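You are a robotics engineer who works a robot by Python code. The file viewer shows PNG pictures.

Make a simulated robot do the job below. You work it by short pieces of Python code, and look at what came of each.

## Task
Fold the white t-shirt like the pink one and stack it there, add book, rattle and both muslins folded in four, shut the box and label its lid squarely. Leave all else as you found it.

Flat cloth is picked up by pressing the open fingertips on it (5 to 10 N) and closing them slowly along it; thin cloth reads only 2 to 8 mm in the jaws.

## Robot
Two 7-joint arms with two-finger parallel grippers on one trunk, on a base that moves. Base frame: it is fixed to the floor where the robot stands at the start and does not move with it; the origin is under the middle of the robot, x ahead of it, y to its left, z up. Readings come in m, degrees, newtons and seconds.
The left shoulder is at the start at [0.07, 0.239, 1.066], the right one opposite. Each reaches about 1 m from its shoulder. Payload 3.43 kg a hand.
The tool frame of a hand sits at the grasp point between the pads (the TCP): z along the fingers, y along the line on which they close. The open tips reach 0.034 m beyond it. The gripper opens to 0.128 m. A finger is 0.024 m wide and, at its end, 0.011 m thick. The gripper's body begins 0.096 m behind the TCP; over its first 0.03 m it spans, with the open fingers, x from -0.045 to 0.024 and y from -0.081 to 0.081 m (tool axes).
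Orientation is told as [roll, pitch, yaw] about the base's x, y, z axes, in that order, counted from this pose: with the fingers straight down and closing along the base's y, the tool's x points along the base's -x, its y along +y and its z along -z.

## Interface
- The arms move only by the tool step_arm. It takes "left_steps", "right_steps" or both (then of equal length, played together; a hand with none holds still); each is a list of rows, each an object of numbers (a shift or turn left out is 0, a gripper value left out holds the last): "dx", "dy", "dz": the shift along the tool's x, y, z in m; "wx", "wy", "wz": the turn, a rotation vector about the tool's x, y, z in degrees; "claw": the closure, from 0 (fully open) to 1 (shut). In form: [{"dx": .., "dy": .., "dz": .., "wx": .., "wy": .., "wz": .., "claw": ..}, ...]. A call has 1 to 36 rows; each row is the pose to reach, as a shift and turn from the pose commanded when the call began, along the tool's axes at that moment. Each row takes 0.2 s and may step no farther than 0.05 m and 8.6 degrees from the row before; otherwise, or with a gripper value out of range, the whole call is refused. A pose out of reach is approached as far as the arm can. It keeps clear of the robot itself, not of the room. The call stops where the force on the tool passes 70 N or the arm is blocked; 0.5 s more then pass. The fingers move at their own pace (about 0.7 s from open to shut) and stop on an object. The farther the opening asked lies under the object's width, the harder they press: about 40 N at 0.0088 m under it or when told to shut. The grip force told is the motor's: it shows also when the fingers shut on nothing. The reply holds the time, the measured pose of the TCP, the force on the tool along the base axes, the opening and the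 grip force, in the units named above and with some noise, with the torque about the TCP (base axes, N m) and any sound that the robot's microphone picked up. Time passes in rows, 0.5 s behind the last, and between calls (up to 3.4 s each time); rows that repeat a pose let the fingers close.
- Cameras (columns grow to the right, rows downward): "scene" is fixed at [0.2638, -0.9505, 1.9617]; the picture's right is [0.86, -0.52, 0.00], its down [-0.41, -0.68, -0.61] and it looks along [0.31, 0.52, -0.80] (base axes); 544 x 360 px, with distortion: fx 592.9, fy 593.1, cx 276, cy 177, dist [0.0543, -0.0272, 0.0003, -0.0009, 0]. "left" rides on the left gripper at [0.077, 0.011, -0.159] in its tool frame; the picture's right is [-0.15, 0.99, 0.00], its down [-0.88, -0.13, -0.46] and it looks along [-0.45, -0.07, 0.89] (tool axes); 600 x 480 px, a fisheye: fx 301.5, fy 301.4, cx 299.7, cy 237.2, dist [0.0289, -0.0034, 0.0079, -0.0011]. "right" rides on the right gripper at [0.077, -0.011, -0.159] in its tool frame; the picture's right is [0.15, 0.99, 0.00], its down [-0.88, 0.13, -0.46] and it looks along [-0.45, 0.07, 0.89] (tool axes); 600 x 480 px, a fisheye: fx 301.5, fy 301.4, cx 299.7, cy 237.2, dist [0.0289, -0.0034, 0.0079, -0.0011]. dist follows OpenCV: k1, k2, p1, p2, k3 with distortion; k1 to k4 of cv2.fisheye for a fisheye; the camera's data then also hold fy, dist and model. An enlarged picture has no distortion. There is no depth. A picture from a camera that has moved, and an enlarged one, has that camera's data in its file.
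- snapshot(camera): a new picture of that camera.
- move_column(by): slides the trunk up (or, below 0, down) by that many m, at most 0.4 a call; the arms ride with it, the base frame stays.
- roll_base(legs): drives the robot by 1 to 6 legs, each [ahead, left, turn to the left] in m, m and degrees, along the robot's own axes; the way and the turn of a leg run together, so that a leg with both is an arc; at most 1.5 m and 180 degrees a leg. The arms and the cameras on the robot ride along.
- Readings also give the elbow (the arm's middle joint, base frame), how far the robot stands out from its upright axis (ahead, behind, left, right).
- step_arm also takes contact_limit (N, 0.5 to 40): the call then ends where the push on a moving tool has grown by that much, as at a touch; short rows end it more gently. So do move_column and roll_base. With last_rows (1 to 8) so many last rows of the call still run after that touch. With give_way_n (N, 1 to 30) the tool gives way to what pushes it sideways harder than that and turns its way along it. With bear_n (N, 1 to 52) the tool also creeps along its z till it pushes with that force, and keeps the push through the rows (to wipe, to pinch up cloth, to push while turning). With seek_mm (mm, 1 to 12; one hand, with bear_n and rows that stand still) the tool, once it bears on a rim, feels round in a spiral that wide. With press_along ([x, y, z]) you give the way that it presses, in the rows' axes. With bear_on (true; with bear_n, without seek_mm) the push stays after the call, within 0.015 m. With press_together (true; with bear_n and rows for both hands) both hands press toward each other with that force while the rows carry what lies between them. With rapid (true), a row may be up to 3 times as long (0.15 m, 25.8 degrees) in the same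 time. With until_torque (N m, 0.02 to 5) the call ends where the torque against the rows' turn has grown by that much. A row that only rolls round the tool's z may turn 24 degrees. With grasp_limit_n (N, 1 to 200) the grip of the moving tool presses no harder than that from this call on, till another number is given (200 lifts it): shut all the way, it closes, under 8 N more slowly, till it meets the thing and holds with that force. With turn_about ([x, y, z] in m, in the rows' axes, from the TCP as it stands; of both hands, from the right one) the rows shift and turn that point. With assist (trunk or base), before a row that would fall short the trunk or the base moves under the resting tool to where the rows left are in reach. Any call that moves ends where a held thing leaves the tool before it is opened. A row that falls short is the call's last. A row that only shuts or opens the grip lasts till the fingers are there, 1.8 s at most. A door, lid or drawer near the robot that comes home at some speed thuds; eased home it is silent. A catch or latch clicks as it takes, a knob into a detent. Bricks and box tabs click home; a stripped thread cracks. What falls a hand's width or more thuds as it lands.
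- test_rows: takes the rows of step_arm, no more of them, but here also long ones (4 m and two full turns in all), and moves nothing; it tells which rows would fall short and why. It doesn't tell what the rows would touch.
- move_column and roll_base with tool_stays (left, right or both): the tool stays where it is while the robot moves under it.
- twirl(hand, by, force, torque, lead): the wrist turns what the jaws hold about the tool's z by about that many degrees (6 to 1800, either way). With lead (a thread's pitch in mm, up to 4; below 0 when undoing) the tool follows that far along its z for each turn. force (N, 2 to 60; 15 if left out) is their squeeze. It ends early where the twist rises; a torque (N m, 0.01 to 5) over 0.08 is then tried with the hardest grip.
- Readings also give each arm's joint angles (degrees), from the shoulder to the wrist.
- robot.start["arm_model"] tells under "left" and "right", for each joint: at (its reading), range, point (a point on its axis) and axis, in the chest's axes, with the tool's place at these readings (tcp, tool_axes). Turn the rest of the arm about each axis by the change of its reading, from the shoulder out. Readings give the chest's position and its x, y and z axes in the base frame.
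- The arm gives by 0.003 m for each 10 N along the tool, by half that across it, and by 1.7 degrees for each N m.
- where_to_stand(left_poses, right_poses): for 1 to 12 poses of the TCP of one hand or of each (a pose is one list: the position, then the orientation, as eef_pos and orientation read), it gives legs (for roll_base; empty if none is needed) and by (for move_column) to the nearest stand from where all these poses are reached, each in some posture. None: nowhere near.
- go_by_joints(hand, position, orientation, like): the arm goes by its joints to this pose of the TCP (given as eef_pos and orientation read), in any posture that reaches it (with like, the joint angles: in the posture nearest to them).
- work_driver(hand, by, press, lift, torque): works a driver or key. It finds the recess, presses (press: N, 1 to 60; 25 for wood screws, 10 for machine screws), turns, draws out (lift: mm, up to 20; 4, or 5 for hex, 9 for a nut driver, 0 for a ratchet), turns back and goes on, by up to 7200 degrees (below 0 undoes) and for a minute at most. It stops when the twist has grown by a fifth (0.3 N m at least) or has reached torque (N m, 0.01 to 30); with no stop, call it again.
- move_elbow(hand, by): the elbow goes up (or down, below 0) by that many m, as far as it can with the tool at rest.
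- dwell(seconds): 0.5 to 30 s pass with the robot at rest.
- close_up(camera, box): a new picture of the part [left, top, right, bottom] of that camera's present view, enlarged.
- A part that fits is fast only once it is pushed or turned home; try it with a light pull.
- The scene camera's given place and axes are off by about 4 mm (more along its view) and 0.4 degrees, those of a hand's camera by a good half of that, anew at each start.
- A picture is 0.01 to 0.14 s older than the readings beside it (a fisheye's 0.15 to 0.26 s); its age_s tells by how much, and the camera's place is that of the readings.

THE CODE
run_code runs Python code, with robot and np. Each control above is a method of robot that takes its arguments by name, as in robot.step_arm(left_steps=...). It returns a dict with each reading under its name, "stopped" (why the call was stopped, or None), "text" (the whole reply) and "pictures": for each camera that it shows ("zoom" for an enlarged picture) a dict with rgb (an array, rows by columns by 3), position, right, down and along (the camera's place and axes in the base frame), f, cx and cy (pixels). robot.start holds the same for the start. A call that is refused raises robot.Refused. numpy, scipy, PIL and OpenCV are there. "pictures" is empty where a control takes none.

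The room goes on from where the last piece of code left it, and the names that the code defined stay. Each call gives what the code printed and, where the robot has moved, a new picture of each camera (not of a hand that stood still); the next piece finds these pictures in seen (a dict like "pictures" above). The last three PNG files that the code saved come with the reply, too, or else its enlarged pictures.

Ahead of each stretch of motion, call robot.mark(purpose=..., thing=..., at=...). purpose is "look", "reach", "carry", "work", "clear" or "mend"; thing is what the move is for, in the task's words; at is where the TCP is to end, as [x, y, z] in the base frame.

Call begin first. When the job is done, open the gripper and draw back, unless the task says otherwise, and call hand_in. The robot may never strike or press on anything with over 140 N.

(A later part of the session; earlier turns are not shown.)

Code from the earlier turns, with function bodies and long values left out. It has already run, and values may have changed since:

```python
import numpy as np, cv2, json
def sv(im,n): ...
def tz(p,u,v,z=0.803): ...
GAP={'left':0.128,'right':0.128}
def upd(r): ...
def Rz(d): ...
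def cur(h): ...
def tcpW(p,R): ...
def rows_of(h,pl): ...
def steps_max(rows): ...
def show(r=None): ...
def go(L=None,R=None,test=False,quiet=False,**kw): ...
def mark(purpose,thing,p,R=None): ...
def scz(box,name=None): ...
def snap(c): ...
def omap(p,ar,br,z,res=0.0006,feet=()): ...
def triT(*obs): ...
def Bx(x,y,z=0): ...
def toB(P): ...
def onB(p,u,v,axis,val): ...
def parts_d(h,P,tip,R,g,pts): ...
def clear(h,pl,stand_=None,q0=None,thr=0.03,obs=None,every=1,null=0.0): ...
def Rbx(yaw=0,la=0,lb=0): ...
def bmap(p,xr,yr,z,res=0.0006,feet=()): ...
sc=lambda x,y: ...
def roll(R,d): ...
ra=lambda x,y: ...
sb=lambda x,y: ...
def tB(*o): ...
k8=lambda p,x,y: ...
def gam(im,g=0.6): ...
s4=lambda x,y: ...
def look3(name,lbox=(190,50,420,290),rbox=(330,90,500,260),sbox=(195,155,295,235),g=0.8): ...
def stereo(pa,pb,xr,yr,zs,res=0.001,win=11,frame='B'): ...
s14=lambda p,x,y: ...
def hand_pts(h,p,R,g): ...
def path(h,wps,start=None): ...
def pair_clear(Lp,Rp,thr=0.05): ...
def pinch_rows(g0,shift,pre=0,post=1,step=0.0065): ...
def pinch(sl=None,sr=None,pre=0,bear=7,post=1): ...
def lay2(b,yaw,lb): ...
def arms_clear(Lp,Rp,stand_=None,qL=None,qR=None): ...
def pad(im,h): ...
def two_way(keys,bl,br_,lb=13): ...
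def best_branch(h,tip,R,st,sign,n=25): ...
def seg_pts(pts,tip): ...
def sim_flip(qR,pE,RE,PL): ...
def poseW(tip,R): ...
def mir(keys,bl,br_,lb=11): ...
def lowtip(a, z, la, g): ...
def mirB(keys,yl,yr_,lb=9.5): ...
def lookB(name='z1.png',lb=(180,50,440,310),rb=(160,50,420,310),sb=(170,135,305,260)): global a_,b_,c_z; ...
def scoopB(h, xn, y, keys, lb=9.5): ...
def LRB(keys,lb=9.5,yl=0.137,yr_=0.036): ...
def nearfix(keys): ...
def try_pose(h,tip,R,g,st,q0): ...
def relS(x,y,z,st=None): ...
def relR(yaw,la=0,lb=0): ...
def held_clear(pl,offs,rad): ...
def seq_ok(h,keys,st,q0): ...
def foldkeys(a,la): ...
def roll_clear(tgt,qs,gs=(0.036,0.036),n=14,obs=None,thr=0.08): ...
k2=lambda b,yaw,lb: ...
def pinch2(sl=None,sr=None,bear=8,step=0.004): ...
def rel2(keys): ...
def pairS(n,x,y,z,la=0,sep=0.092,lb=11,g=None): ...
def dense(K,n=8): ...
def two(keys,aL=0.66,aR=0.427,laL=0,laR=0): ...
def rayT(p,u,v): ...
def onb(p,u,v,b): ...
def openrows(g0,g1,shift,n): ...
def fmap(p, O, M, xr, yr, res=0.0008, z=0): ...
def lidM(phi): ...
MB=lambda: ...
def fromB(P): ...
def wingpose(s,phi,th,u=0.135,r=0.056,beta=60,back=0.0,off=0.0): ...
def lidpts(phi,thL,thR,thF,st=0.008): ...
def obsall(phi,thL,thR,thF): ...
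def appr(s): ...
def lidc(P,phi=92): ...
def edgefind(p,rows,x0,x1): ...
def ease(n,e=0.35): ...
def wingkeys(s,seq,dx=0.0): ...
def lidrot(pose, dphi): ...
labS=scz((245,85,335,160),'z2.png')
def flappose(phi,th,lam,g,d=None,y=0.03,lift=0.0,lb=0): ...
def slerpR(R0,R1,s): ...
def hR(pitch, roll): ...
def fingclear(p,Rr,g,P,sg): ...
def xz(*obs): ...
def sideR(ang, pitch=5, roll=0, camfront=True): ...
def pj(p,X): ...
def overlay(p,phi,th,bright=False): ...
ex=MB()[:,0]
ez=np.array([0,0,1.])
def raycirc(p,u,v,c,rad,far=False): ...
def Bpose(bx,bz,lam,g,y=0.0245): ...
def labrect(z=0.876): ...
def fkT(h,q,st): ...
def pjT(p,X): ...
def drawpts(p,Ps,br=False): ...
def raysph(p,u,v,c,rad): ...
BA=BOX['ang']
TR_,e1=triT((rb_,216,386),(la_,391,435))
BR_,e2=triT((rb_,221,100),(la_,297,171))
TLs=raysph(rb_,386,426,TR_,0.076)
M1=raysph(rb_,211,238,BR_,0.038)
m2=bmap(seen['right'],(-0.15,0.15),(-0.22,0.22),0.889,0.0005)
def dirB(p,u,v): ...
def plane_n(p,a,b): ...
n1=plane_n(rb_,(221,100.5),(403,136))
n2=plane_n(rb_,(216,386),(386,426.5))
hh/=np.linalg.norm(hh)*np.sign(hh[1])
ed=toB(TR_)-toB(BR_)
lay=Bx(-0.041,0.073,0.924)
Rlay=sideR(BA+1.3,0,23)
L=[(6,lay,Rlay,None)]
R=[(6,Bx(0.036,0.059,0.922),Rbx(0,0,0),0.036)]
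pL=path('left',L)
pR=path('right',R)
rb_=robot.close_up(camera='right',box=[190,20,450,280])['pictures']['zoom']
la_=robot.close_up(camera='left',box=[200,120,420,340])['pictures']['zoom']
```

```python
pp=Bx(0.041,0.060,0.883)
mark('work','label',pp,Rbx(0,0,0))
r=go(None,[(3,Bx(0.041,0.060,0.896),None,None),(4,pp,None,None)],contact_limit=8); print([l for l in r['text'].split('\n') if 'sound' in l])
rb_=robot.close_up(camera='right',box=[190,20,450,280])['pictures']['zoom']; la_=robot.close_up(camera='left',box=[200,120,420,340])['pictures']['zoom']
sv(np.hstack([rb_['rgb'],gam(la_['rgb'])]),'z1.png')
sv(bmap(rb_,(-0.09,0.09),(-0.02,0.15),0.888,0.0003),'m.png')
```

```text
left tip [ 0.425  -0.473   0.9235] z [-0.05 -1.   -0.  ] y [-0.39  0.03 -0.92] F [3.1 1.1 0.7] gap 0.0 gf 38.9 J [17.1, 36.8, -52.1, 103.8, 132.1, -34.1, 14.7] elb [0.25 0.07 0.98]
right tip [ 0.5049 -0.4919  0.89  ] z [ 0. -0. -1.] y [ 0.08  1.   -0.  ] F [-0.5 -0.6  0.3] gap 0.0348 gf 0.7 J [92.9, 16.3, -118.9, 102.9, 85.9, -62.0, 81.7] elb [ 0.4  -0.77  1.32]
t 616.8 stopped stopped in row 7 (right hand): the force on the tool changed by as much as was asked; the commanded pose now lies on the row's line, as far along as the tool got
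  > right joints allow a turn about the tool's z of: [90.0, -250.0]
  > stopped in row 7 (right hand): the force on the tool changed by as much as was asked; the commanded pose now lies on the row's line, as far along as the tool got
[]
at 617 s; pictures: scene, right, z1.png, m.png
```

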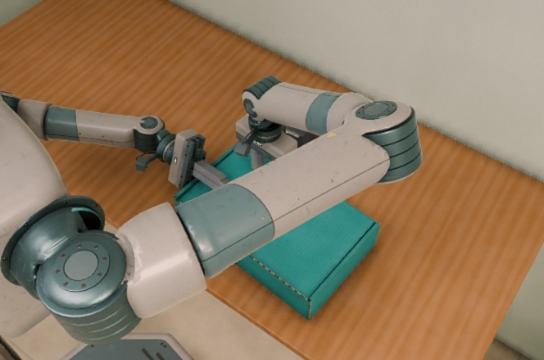

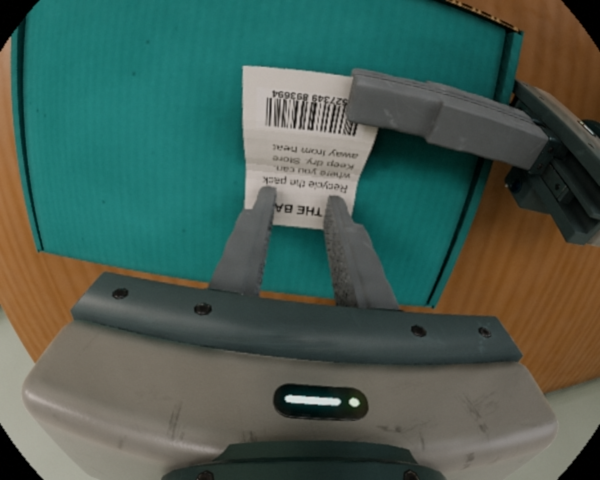

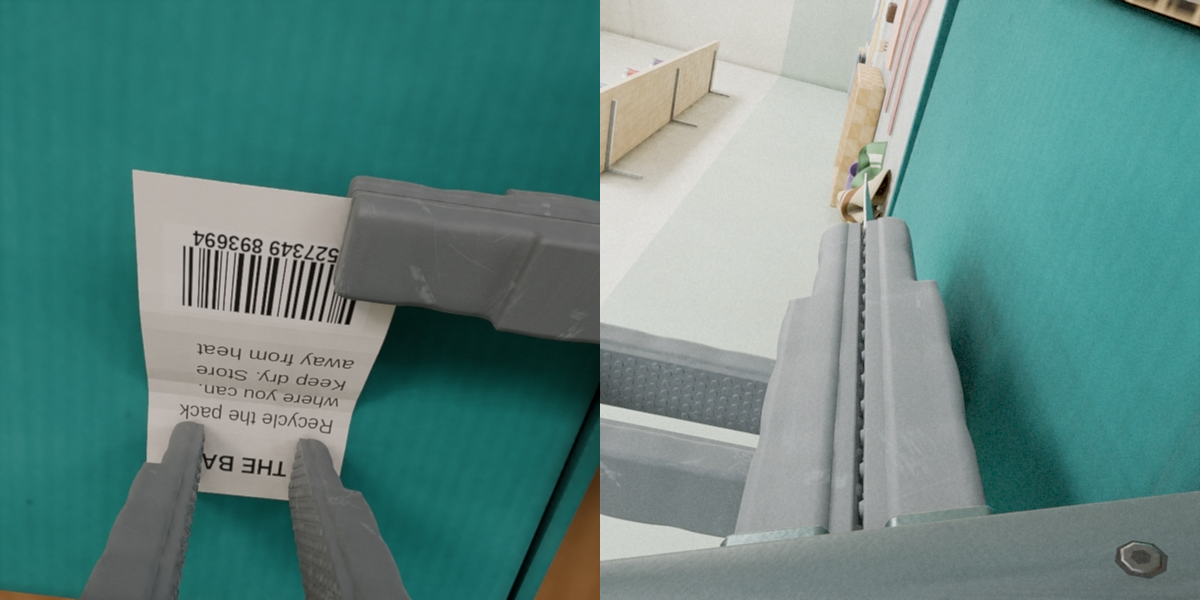

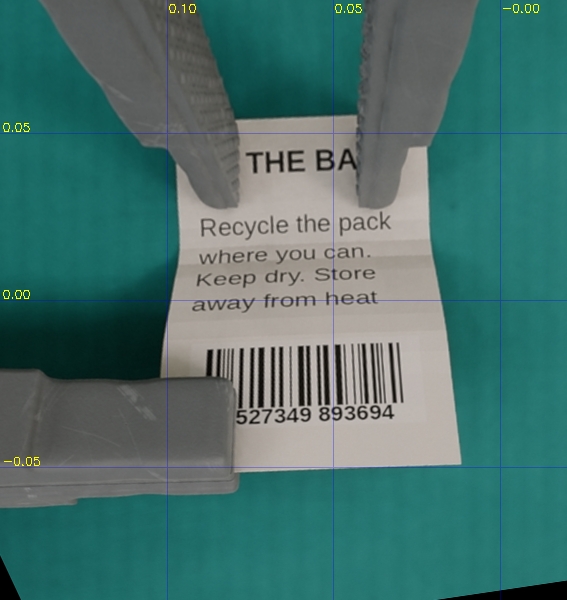

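```python
robot.mark(purpose='work',thing='label',at=tcpW(*cur('right')))
r=upd(robot.step_arm(right_steps=[{'dx':0.0}]*4,bear_n=7,bear_on=True)); show(r)
p0,R0=cur('left'); ey=MB()[:,1]
GAP['left']=0.0
L=[(2,p0+0.002*ez,R0,0.012),(3,p0+0.045*ey+0.003*ez-0.003*ex,R0,0.013),(5,p0+0.16*ey+0.06*ez,sideR(BA+1.3,22,12),0.03)]
pL=path('left',L); print(steps_max(rows_of('left',pL))); clear('left',pL,thr=0.02)
mark('clear','label',L[-1][1],L[-1][2])
r=go(L,None); print([l for l in r['text'].split('\n') if 'sound' in l])
rb_=robot.close_up(camera='right',box=[190,20,450,280])['pictures']['zoom']; la_=robot.close_up(camera='left',box=[200,90,400,290])['pictures']['zoom']
sv(np.hstack([rb_['rgb'],gam(la_['rgb'])]),'z1.png')
sv(bmap(rb_,(-0.09,0.09),(-0.02,0.15),0.887,0.0003),'m.png')
```

```text
left tip [ 0.4249 -0.4731  0.9234] z [-0.05 -1.   -0.  ] y [-0.39  0.02 -0.92] F [4.2 1.6 0. ] gap 0.0 gf 39.6 J [17.1, 36.7, -52.0, 103.7, 132.2, -34.2, 14.7] elb [0.25 0.07 0.98]
right tip [ 0.5049 -0.4918  0.8899] z [ 0. -0. -1.] y [0.08 1.   0.  ] F [-2.6 -1.5  8. ] gap 0.0348 gf 0.1 J [92.8, 16.3, -118.9, 102.8, 85.8, -62.0, 81.6] elb [ 0.4  -0.77  1.32]
t 617.8 stopped None
  > right joints allow a turn about the tool's z of: [90.0, -250.0]
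(np.float64(0.032), np.float64(4.85))
left ikerr 0.0001 margin(deg,joint,row) (26, 4, 10) qend [ 30.  63. -54. 118. 123. -41.  29.] elb [0.27 0.2  1.13] | {'walls-body': (0.009, 2), 'walls-fing': (0.009, 2), 'top-body': (0.012, 2), 'top-fing': (0.007, 4)}
left tip [ 0.4374 -0.3143  0.9835] z [-0.13 -0.92 -0.36] y [-0.18  0.38 -0.91] F [ 2.2  0.5 -0.4] gap 0.0296 gf 0.2 J [29.0, 62.5, -52.9, 118.4, 122.7, -41.7, 29.7] elb [0.27 0.2  1.13]
right tip [ 0.5049 -0.4918  0.8898] z [ 0. -0. -1.] y [ 0.08  1.   -0.  ] F [-2.5 -2.2  7.6] gap 0.0348 gf 0.0 J [92.8, 16.3, -118.9, 102.8, 85.8, -62.0, 81.6] elb [ 0.4  -0.77  1.32]
t 621.0 stopped None
  > left joints allow a turn about the tool's z of: [210.0, -180.0]
[]
at 621 s; pictures: scene, left, z1.png, m.png
```

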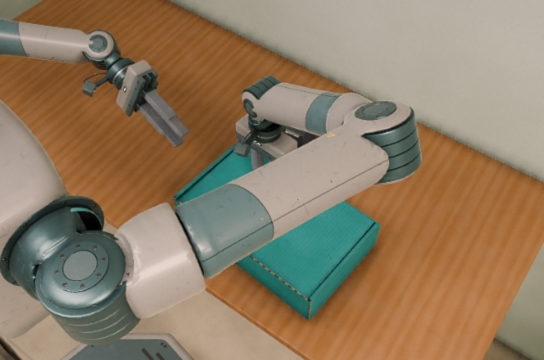

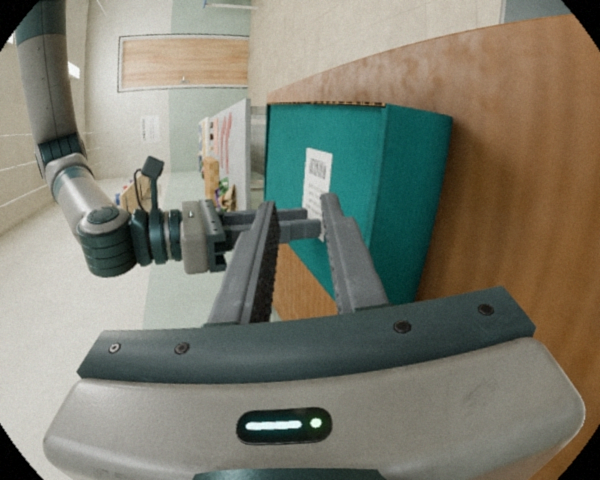

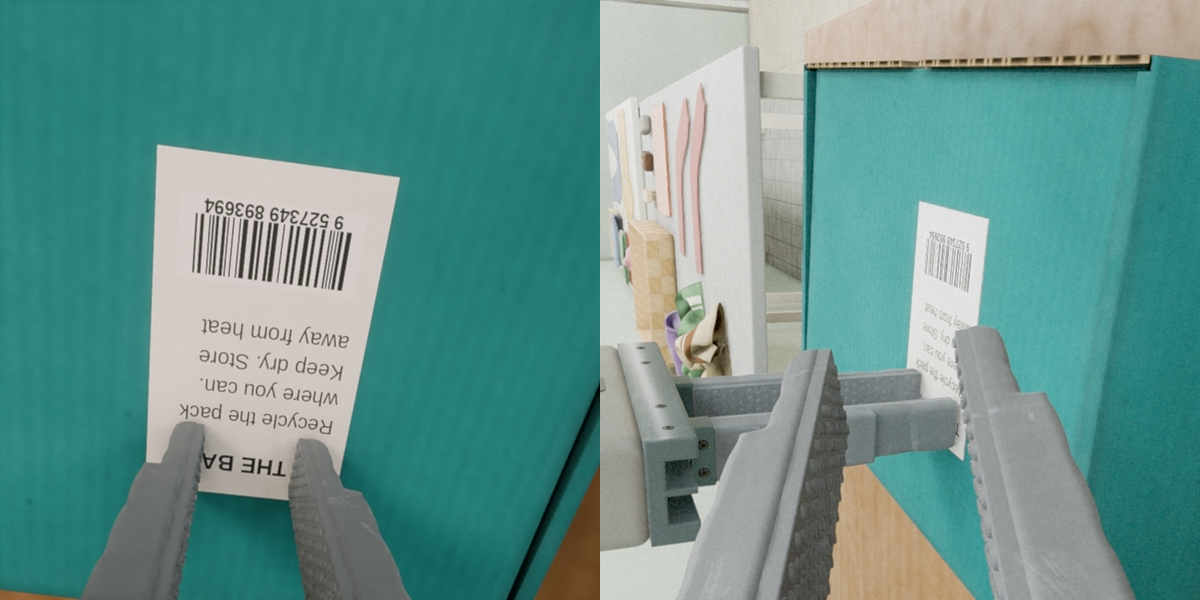

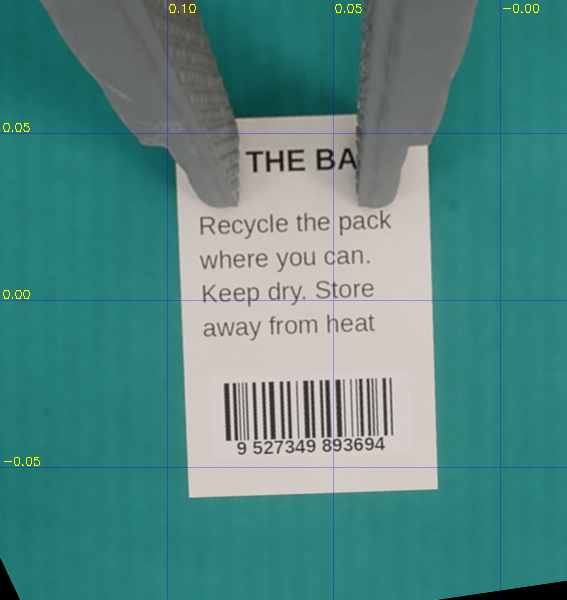

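```python
p0,R0=cur('right'); ex2=Rz(BA+1.9)[:,0]
mark('work','label',p0-0.09*ex2,R0)
r=go(None,[(4,p0-0.028*ex2,None,None)],bear_n=6); print([l for l in r['text'].split('\n') if 'sound' in l])
pr_=snap('right'); sv(bmap(pr_,(-0.15,0.15),(-0.05,0.22),0.887,0.0005),'m.png')
```

```text
left tip [ 0.4378 -0.3145  0.9833] z [-0.13 -0.92 -0.37] y [-0.17  0.39 -0.91] F [1.5 0.9 0.4] gap 0.0296 gf 0.1 J [29.2, 62.5, -53.1, 118.6, 122.2, -41.5, 30.0] elb [0.27 0.2  1.13]
right tip [ 0.4783 -0.4904  0.8891] z [ 0.01  0.   -1.  ] y [0.08 1.   0.  ] F [ 2.7 -0.6  6.8] gap 0.0348 gf 0.0 J [92.9, 17.3, -119.3, 108.4, 82.3, -62.0, 87.3] elb [ 0.4  -0.78  1.32]
t 622.3 stopped None
  > right joints allow a turn about the tool's z of: [90.0, -250.0]
[]
at 622 s; pictures: scene, right, m.png
```

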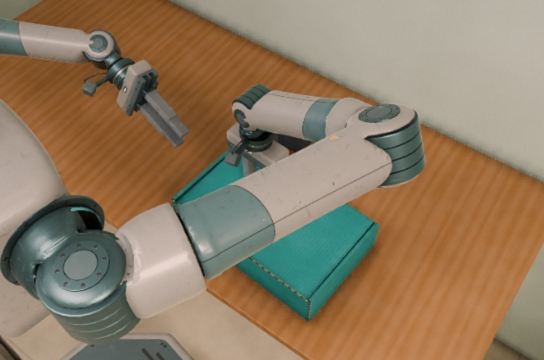

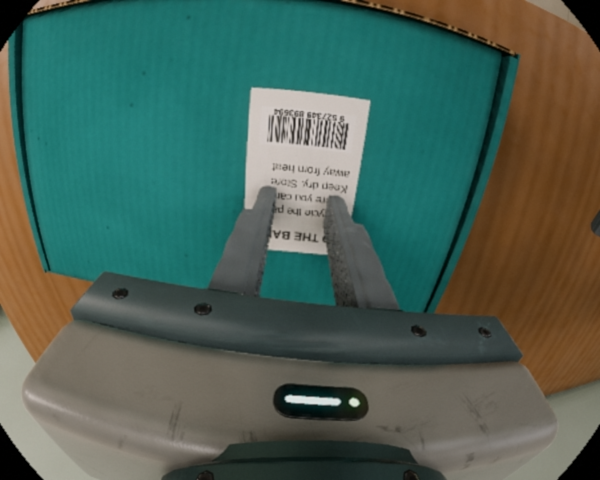

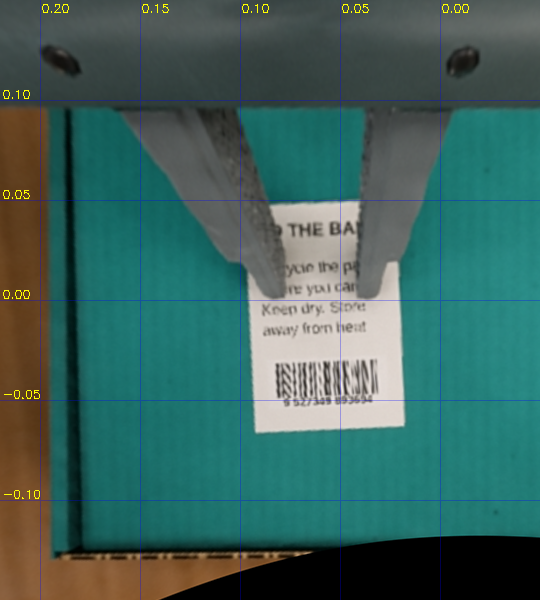

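```python
p0,R0=cur('right')
mark('work','label',p0-0.07*ex2,R0)
r=go(None,[(12,p0-0.070*ex2,None,None)],bear_n=5); print([l for l in r['text'].split('\n') if 'sound' in l])
pr_=snap('right'); sv(bmap(pr_,(-0.17,0.13),(-0.05,0.22),0.885,0.0005),'m.png'); print(toB(cur('right')[0]))
la_=robot.close_up(camera='left',box=[230,70,430,270])['pictures']['zoom']; sv(gam(la_['rgb']),'z1.png')
```

```text
left tip [ 0.4379 -0.3147  0.9832] z [-0.13 -0.92 -0.37] y [-0.17  0.39 -0.91] F [1.5 1.  0.4] gap 0.0296 gf 0.0 J [29.2, 62.5, -53.1, 118.6, 122.2, -41.5, 30.0] elb [0.27 0.2  1.13]
right tip [ 0.4076 -0.4874  0.8874] z [ 0.01  0.   -1.  ] y [0.08 1.   0.  ] F [ 1.8 -0.9  5.4] gap 0.0348 gf 0.1 J [91.9, 18.5, -120.0, 120.4, 75.1, -63.9, 99.8] elb [ 0.4  -0.79  1.31]
t 625.1 stopped None
  > right joints allow a turn about the tool's z of: [80.0, -280.0]
[]
[-0.05609823  0.05721761  0.88740088]
at 625 s; pictures: scene, right, m.png, z1.png
```

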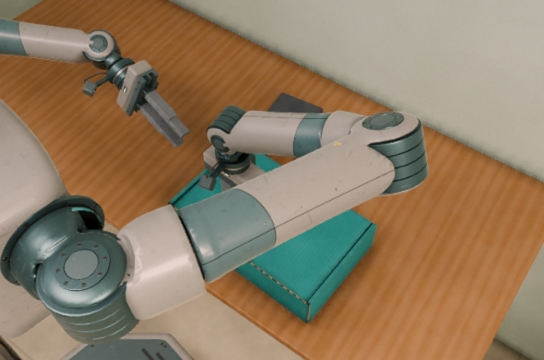

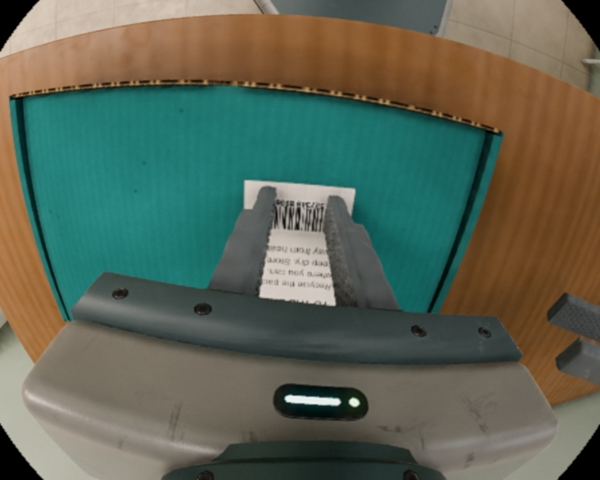

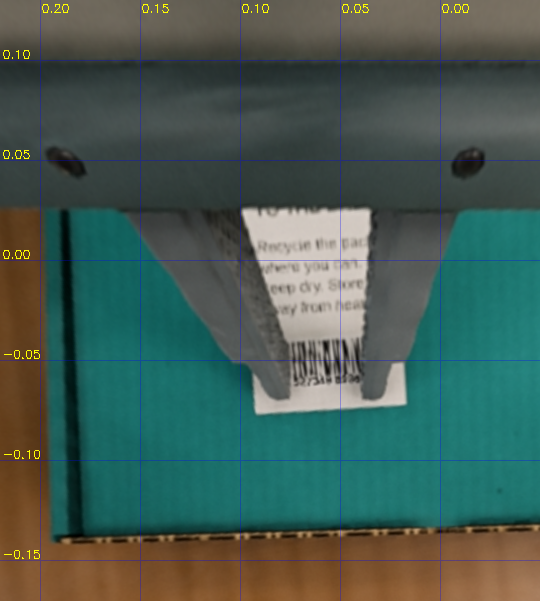

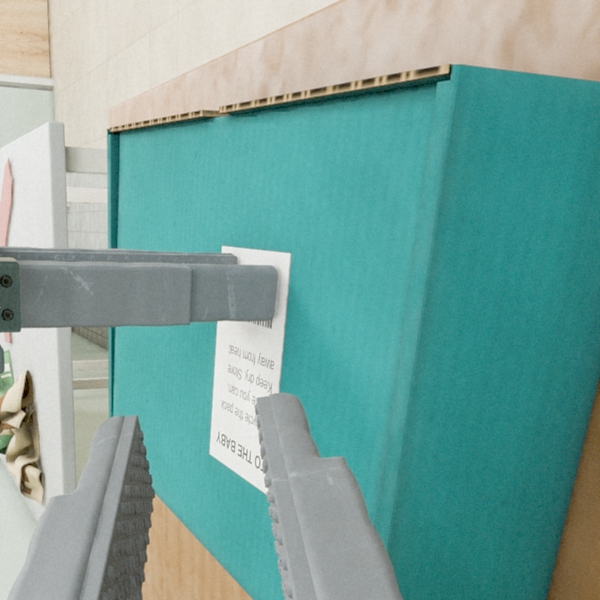

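```python
p0,R0=cur('right')
mark('work','label',p0-0.011*ex2,R0)
r=go(None,[(3,p0-0.011*ex2,None,None),(2,None,None,None)],bear_n=7)
pr_=snap('right'); sv(bmap(pr_,(-0.17,0.13),(-0.05,0.22),0.885,0.0005),'m.png')
p0,R0=cur('right'); pl0,Rl0=cur('left')
R=[(2,p0+0.03*ez,None,0.04),(8,(0.42,-0.70,1.06),Rbx(25,0,-12),0.09)]
L=[(2,pl0+0.01*ez,None,0.035),(8,(0.45,-0.24,1.05),sideR(BA,45,5),0.09)]
pL=path('left',L);pR=path('right',R); print(steps_max(rows_of('left',pL)),steps_max(rows_of('right',pR)))
clear('left',pL,thr=0.03);clear('right',pR,thr=0.03);arms_clear(pL,pR)
go(L,R,test=True)
```

```text
left tip [ 0.4377 -0.3145  0.9832] z [-0.13 -0.92 -0.37] y [-0.17  0.39 -0.91] F [1.6 1.2 0.1] gap 0.0296 gf 0.0 J [29.2, 62.5, -53.1, 118.6, 122.2, -41.5, 30.0] elb [0.27 0.2  1.13]
right tip [ 0.397  -0.4869  0.8871] z [ 0.01 -0.   -1.  ] y [0.08 1.   0.  ] F [ 2.2 -0.7  7.9] gap 0.0348 gf 0.1 J [91.6, 18.6, -120.1, 122.1, 73.9, -64.4, 101.7] elb [ 0.4  -0.79  1.31]
t 626.3 stopped None
  > right joints allow a turn about the tool's z of: [80.0, -280.0]
(np.float64(0.0154), np.float64(3.02)) (np.float64(0.0428), np.float64(3.47))
left ikerr 0.0 margin(deg,joint,row) (17, 4, 10) qend [ 50.  70. -55. 127. 108. -60.  52.] elb [0.29 0.23 1.22] | {}
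right ikerr 0.0 margin(deg,joint,row) (15, 4, 6) qend [ 112.   58. -117.  122.  103.  -67.   28.] elb [ 0.18 -0.99  1.4 ] | {'top-fing': (0.01, 1)}
arm-arm (0.092, 'Lhand', 'body', 1)
{'left_steps': (10, (np.float64(0.0154), np.float64(3.02))), 'right_steps': (10, (np.float64(0.0428), np.float64(3.47)))}
every row is in reach
at 626 s; pictures: scene, right, m.png
```

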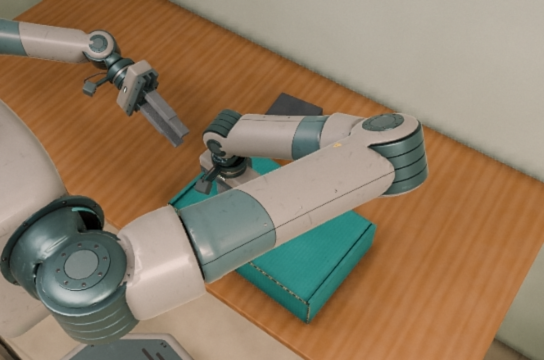

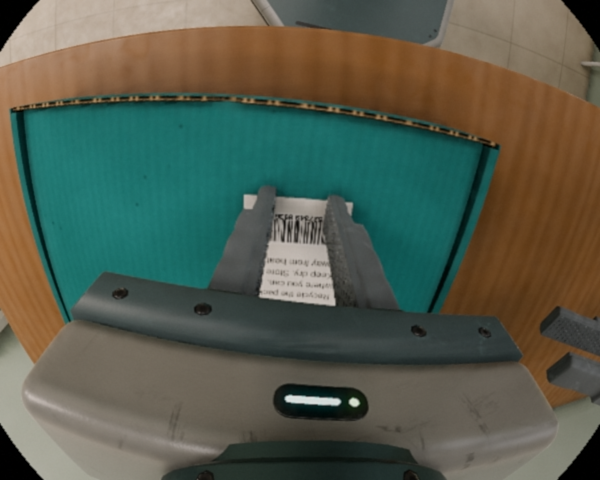

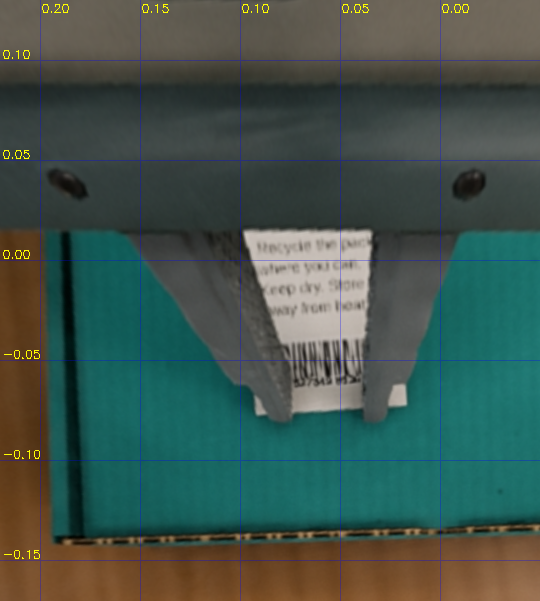

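```python
mark('clear','label',R[-1][1],R[-1][2])
r=go(L,R); print([l for l in r['text'].split('\n') if 'sound' in l])
sc_=scz((155,85,395,335),'z1.png')
pr_=snap('right'); pl_=snap('left'); psE=snap('scene')
sv(np.hstack([bmap(p,(-0.17,0.13),(-0.22,0.22),0.888,0.0007) for p in (pl_,pr_,psE)]),'m.png')
```

```text
left tip [ 0.4491 -0.2405  1.05  ] z [-0.12 -0.7  -0.7 ] y [-0.01  0.71 -0.71] F [ 0.2 -0.3  0.2] gap 0.0895 gf 0.0 J [48.4, 71.0, -53.9, 127.1, 108.3, -59.5, 51.5] elb [0.29 0.23 1.22]
right tip [ 0.4205 -0.7012  1.0579] z [ 0.01  0.21 -0.98] y [-0.35  0.91  0.19] F [-0.3 -0.7  0.2] gap 0.0895 gf 0.0 J [110.5, 58.0, -115.3, 121.9, 102.7, -68.3, 28.3] elb [ 0.18 -0.99  1.39]
t 628.9 stopped None
  > left joints allow a turn about the tool's z of: [230.0, -120.0]
  > right joints allow a turn about the tool's z of: [150.0, -200.0]
[]
at 629 s; pictures: scene, right, left, z1.png, m.png
```

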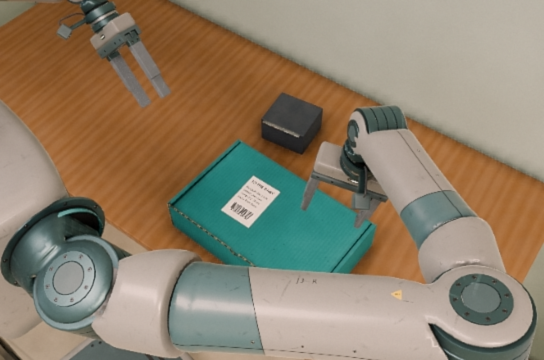

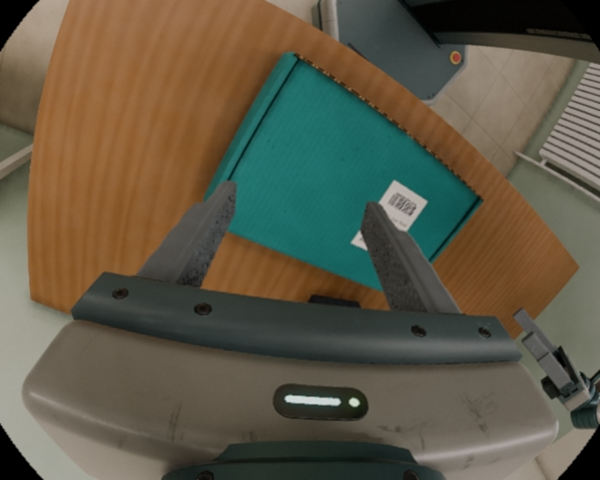

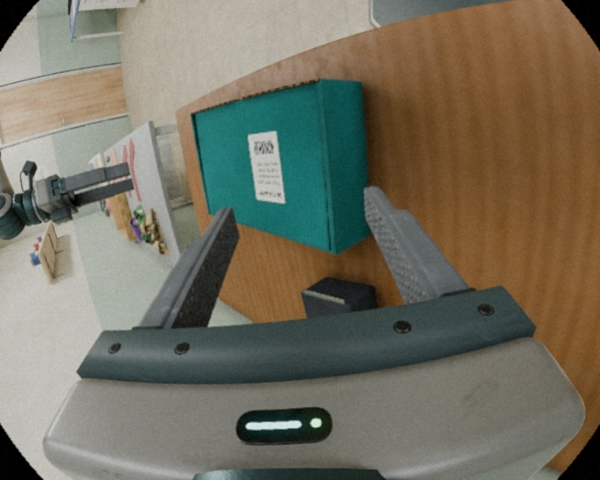

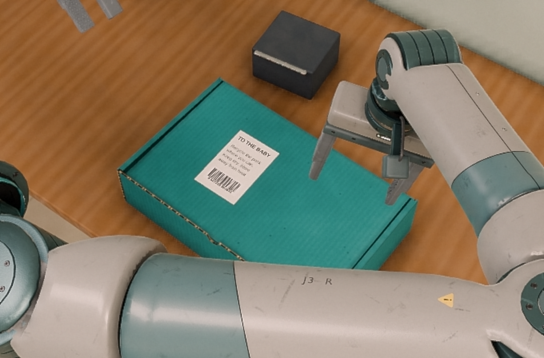

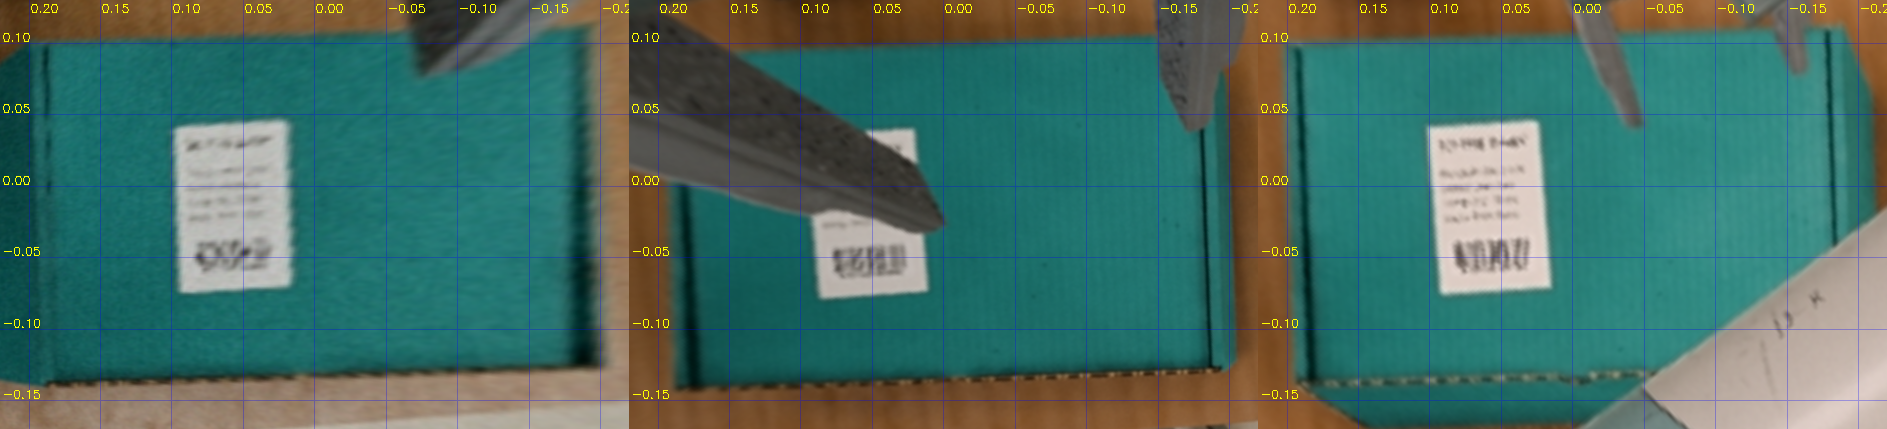

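```python
p_st=robot.start['pictures']['scene']
sv(np.vstack([cv2.resize(p_st['rgb'],None,fx=2,fy=2,interpolation=cv2.INTER_CUBIC),cv2.resize(psE['rgb'],None,fx=2,fy=2,interpolation=cv2.INTER_CUBIC)]),'z1.png')
m1=omap(p_st,(0.28,0.66),(-0.80,-0.30),0.889,0.0008); m2=omap(psE,(0.28,0.66),(-0.80,-0.30),0.889,0.0008); sv(np.hstack([m1,m2]),'m.png')
zz=robot.close_up(camera='left',box=[180,60,380,260])['pictures']['zoom']; sv(gam(zz['rgb']),'z2.png')
A=np.array([tz(sc_,*uv,0.887) for uv in[(240,129),(279,154),(234,205),(194,179)]]); print('label',A,np.degrees(np.arctan2(*(A[0]+A[1]-A[2]-A[3])[[1,0]])))
B=np.array([tz(sc_,*uv,0.889) for uv in[(118,170),(220,77),(418,200)]]); print('box',B,np.degrees(np.arctan2(*(B[1]-B[0])[[1,0]])),np.degrees(np.arctan2(*(B[1]-B[2])[[1,0]]))-90,'centre',(B[0]+B[2])/2)
print('dispenser',tz(sc_,280,11,.874),tz(labS,234,36,.874))
```

```text
label [[ 0.5091 -0.4497  0.887 ]
 [ 0.5057 -0.5286  0.887 ]
 [ 0.3903 -0.5291  0.887 ]
 [ 0.3916 -0.4513  0.887 ]] 0.5166074554128087
box [[ 0.3352 -0.3476  0.889 ]
 [ 0.5752 -0.3576  0.889 ]
 [ 0.5576 -0.7467  0.889 ]] -2.385944030388801 -2.589871071989137 centre [ 0.4464  -0.54715  0.889  ]
dispenser [ 0.7722 -0.3391  0.874 ] [ 0.7747 -0.3419  0.874 ]
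at 629 s; pictures: z1.png, m.png, z2.png
```

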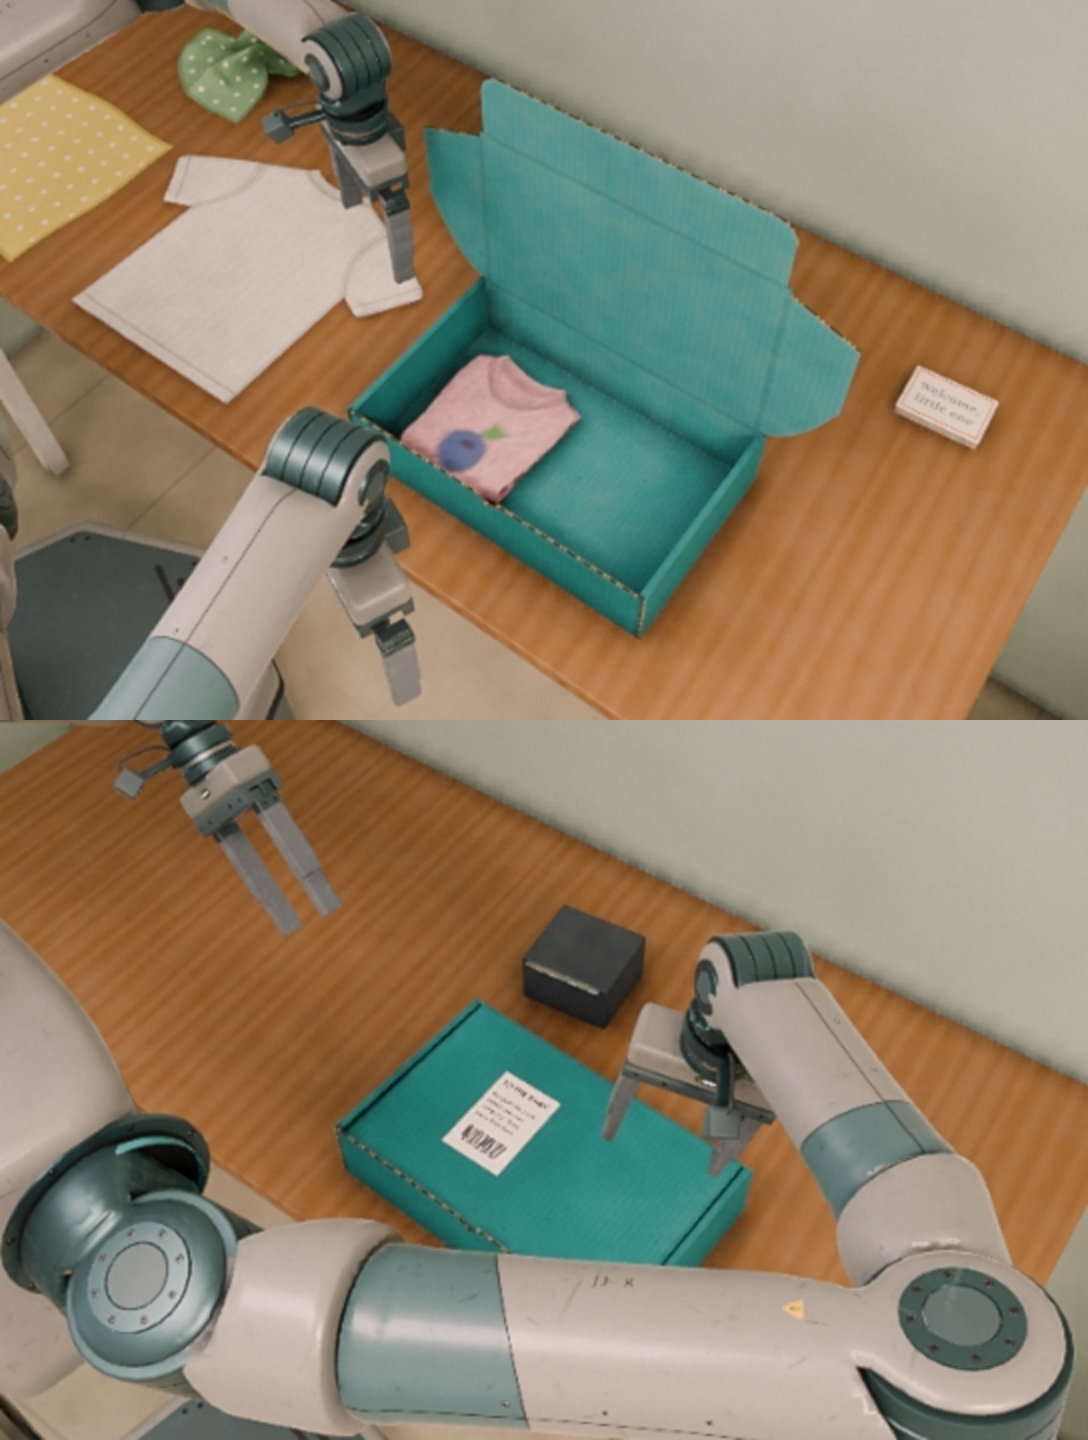

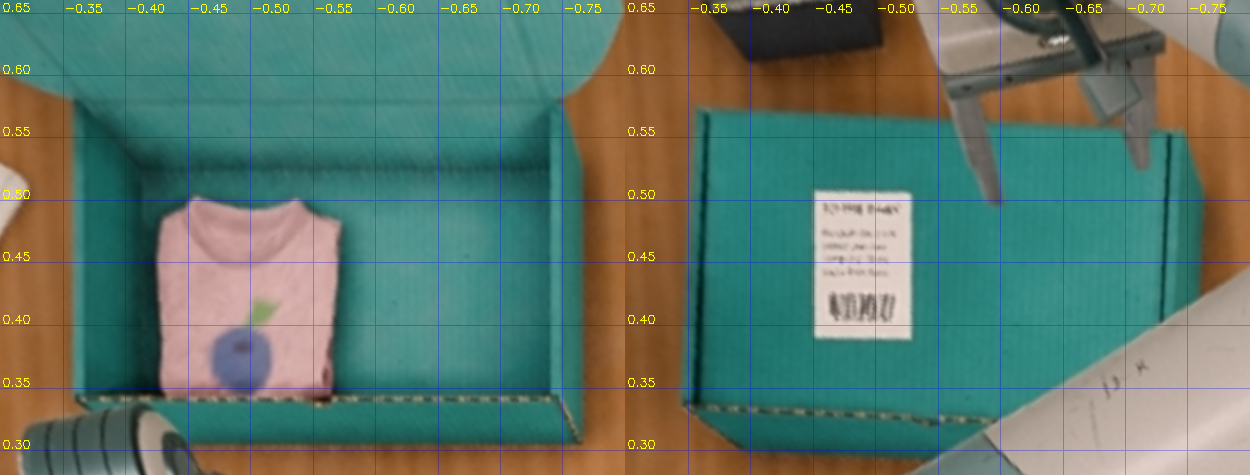

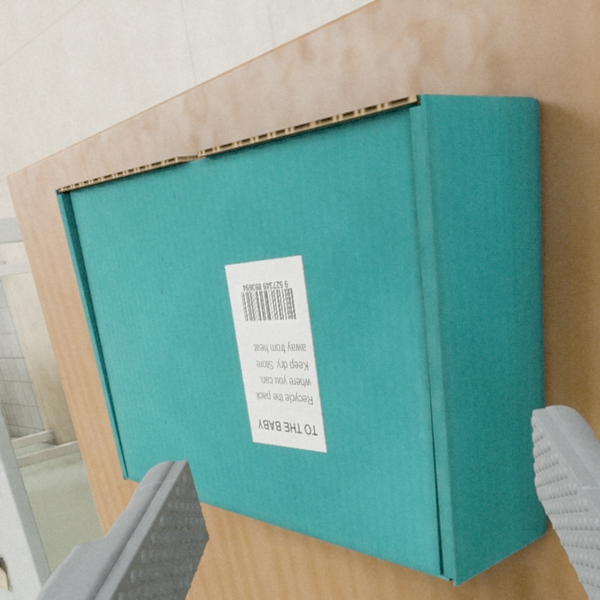

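Request:
hand_in()

```text
Handed in.
```

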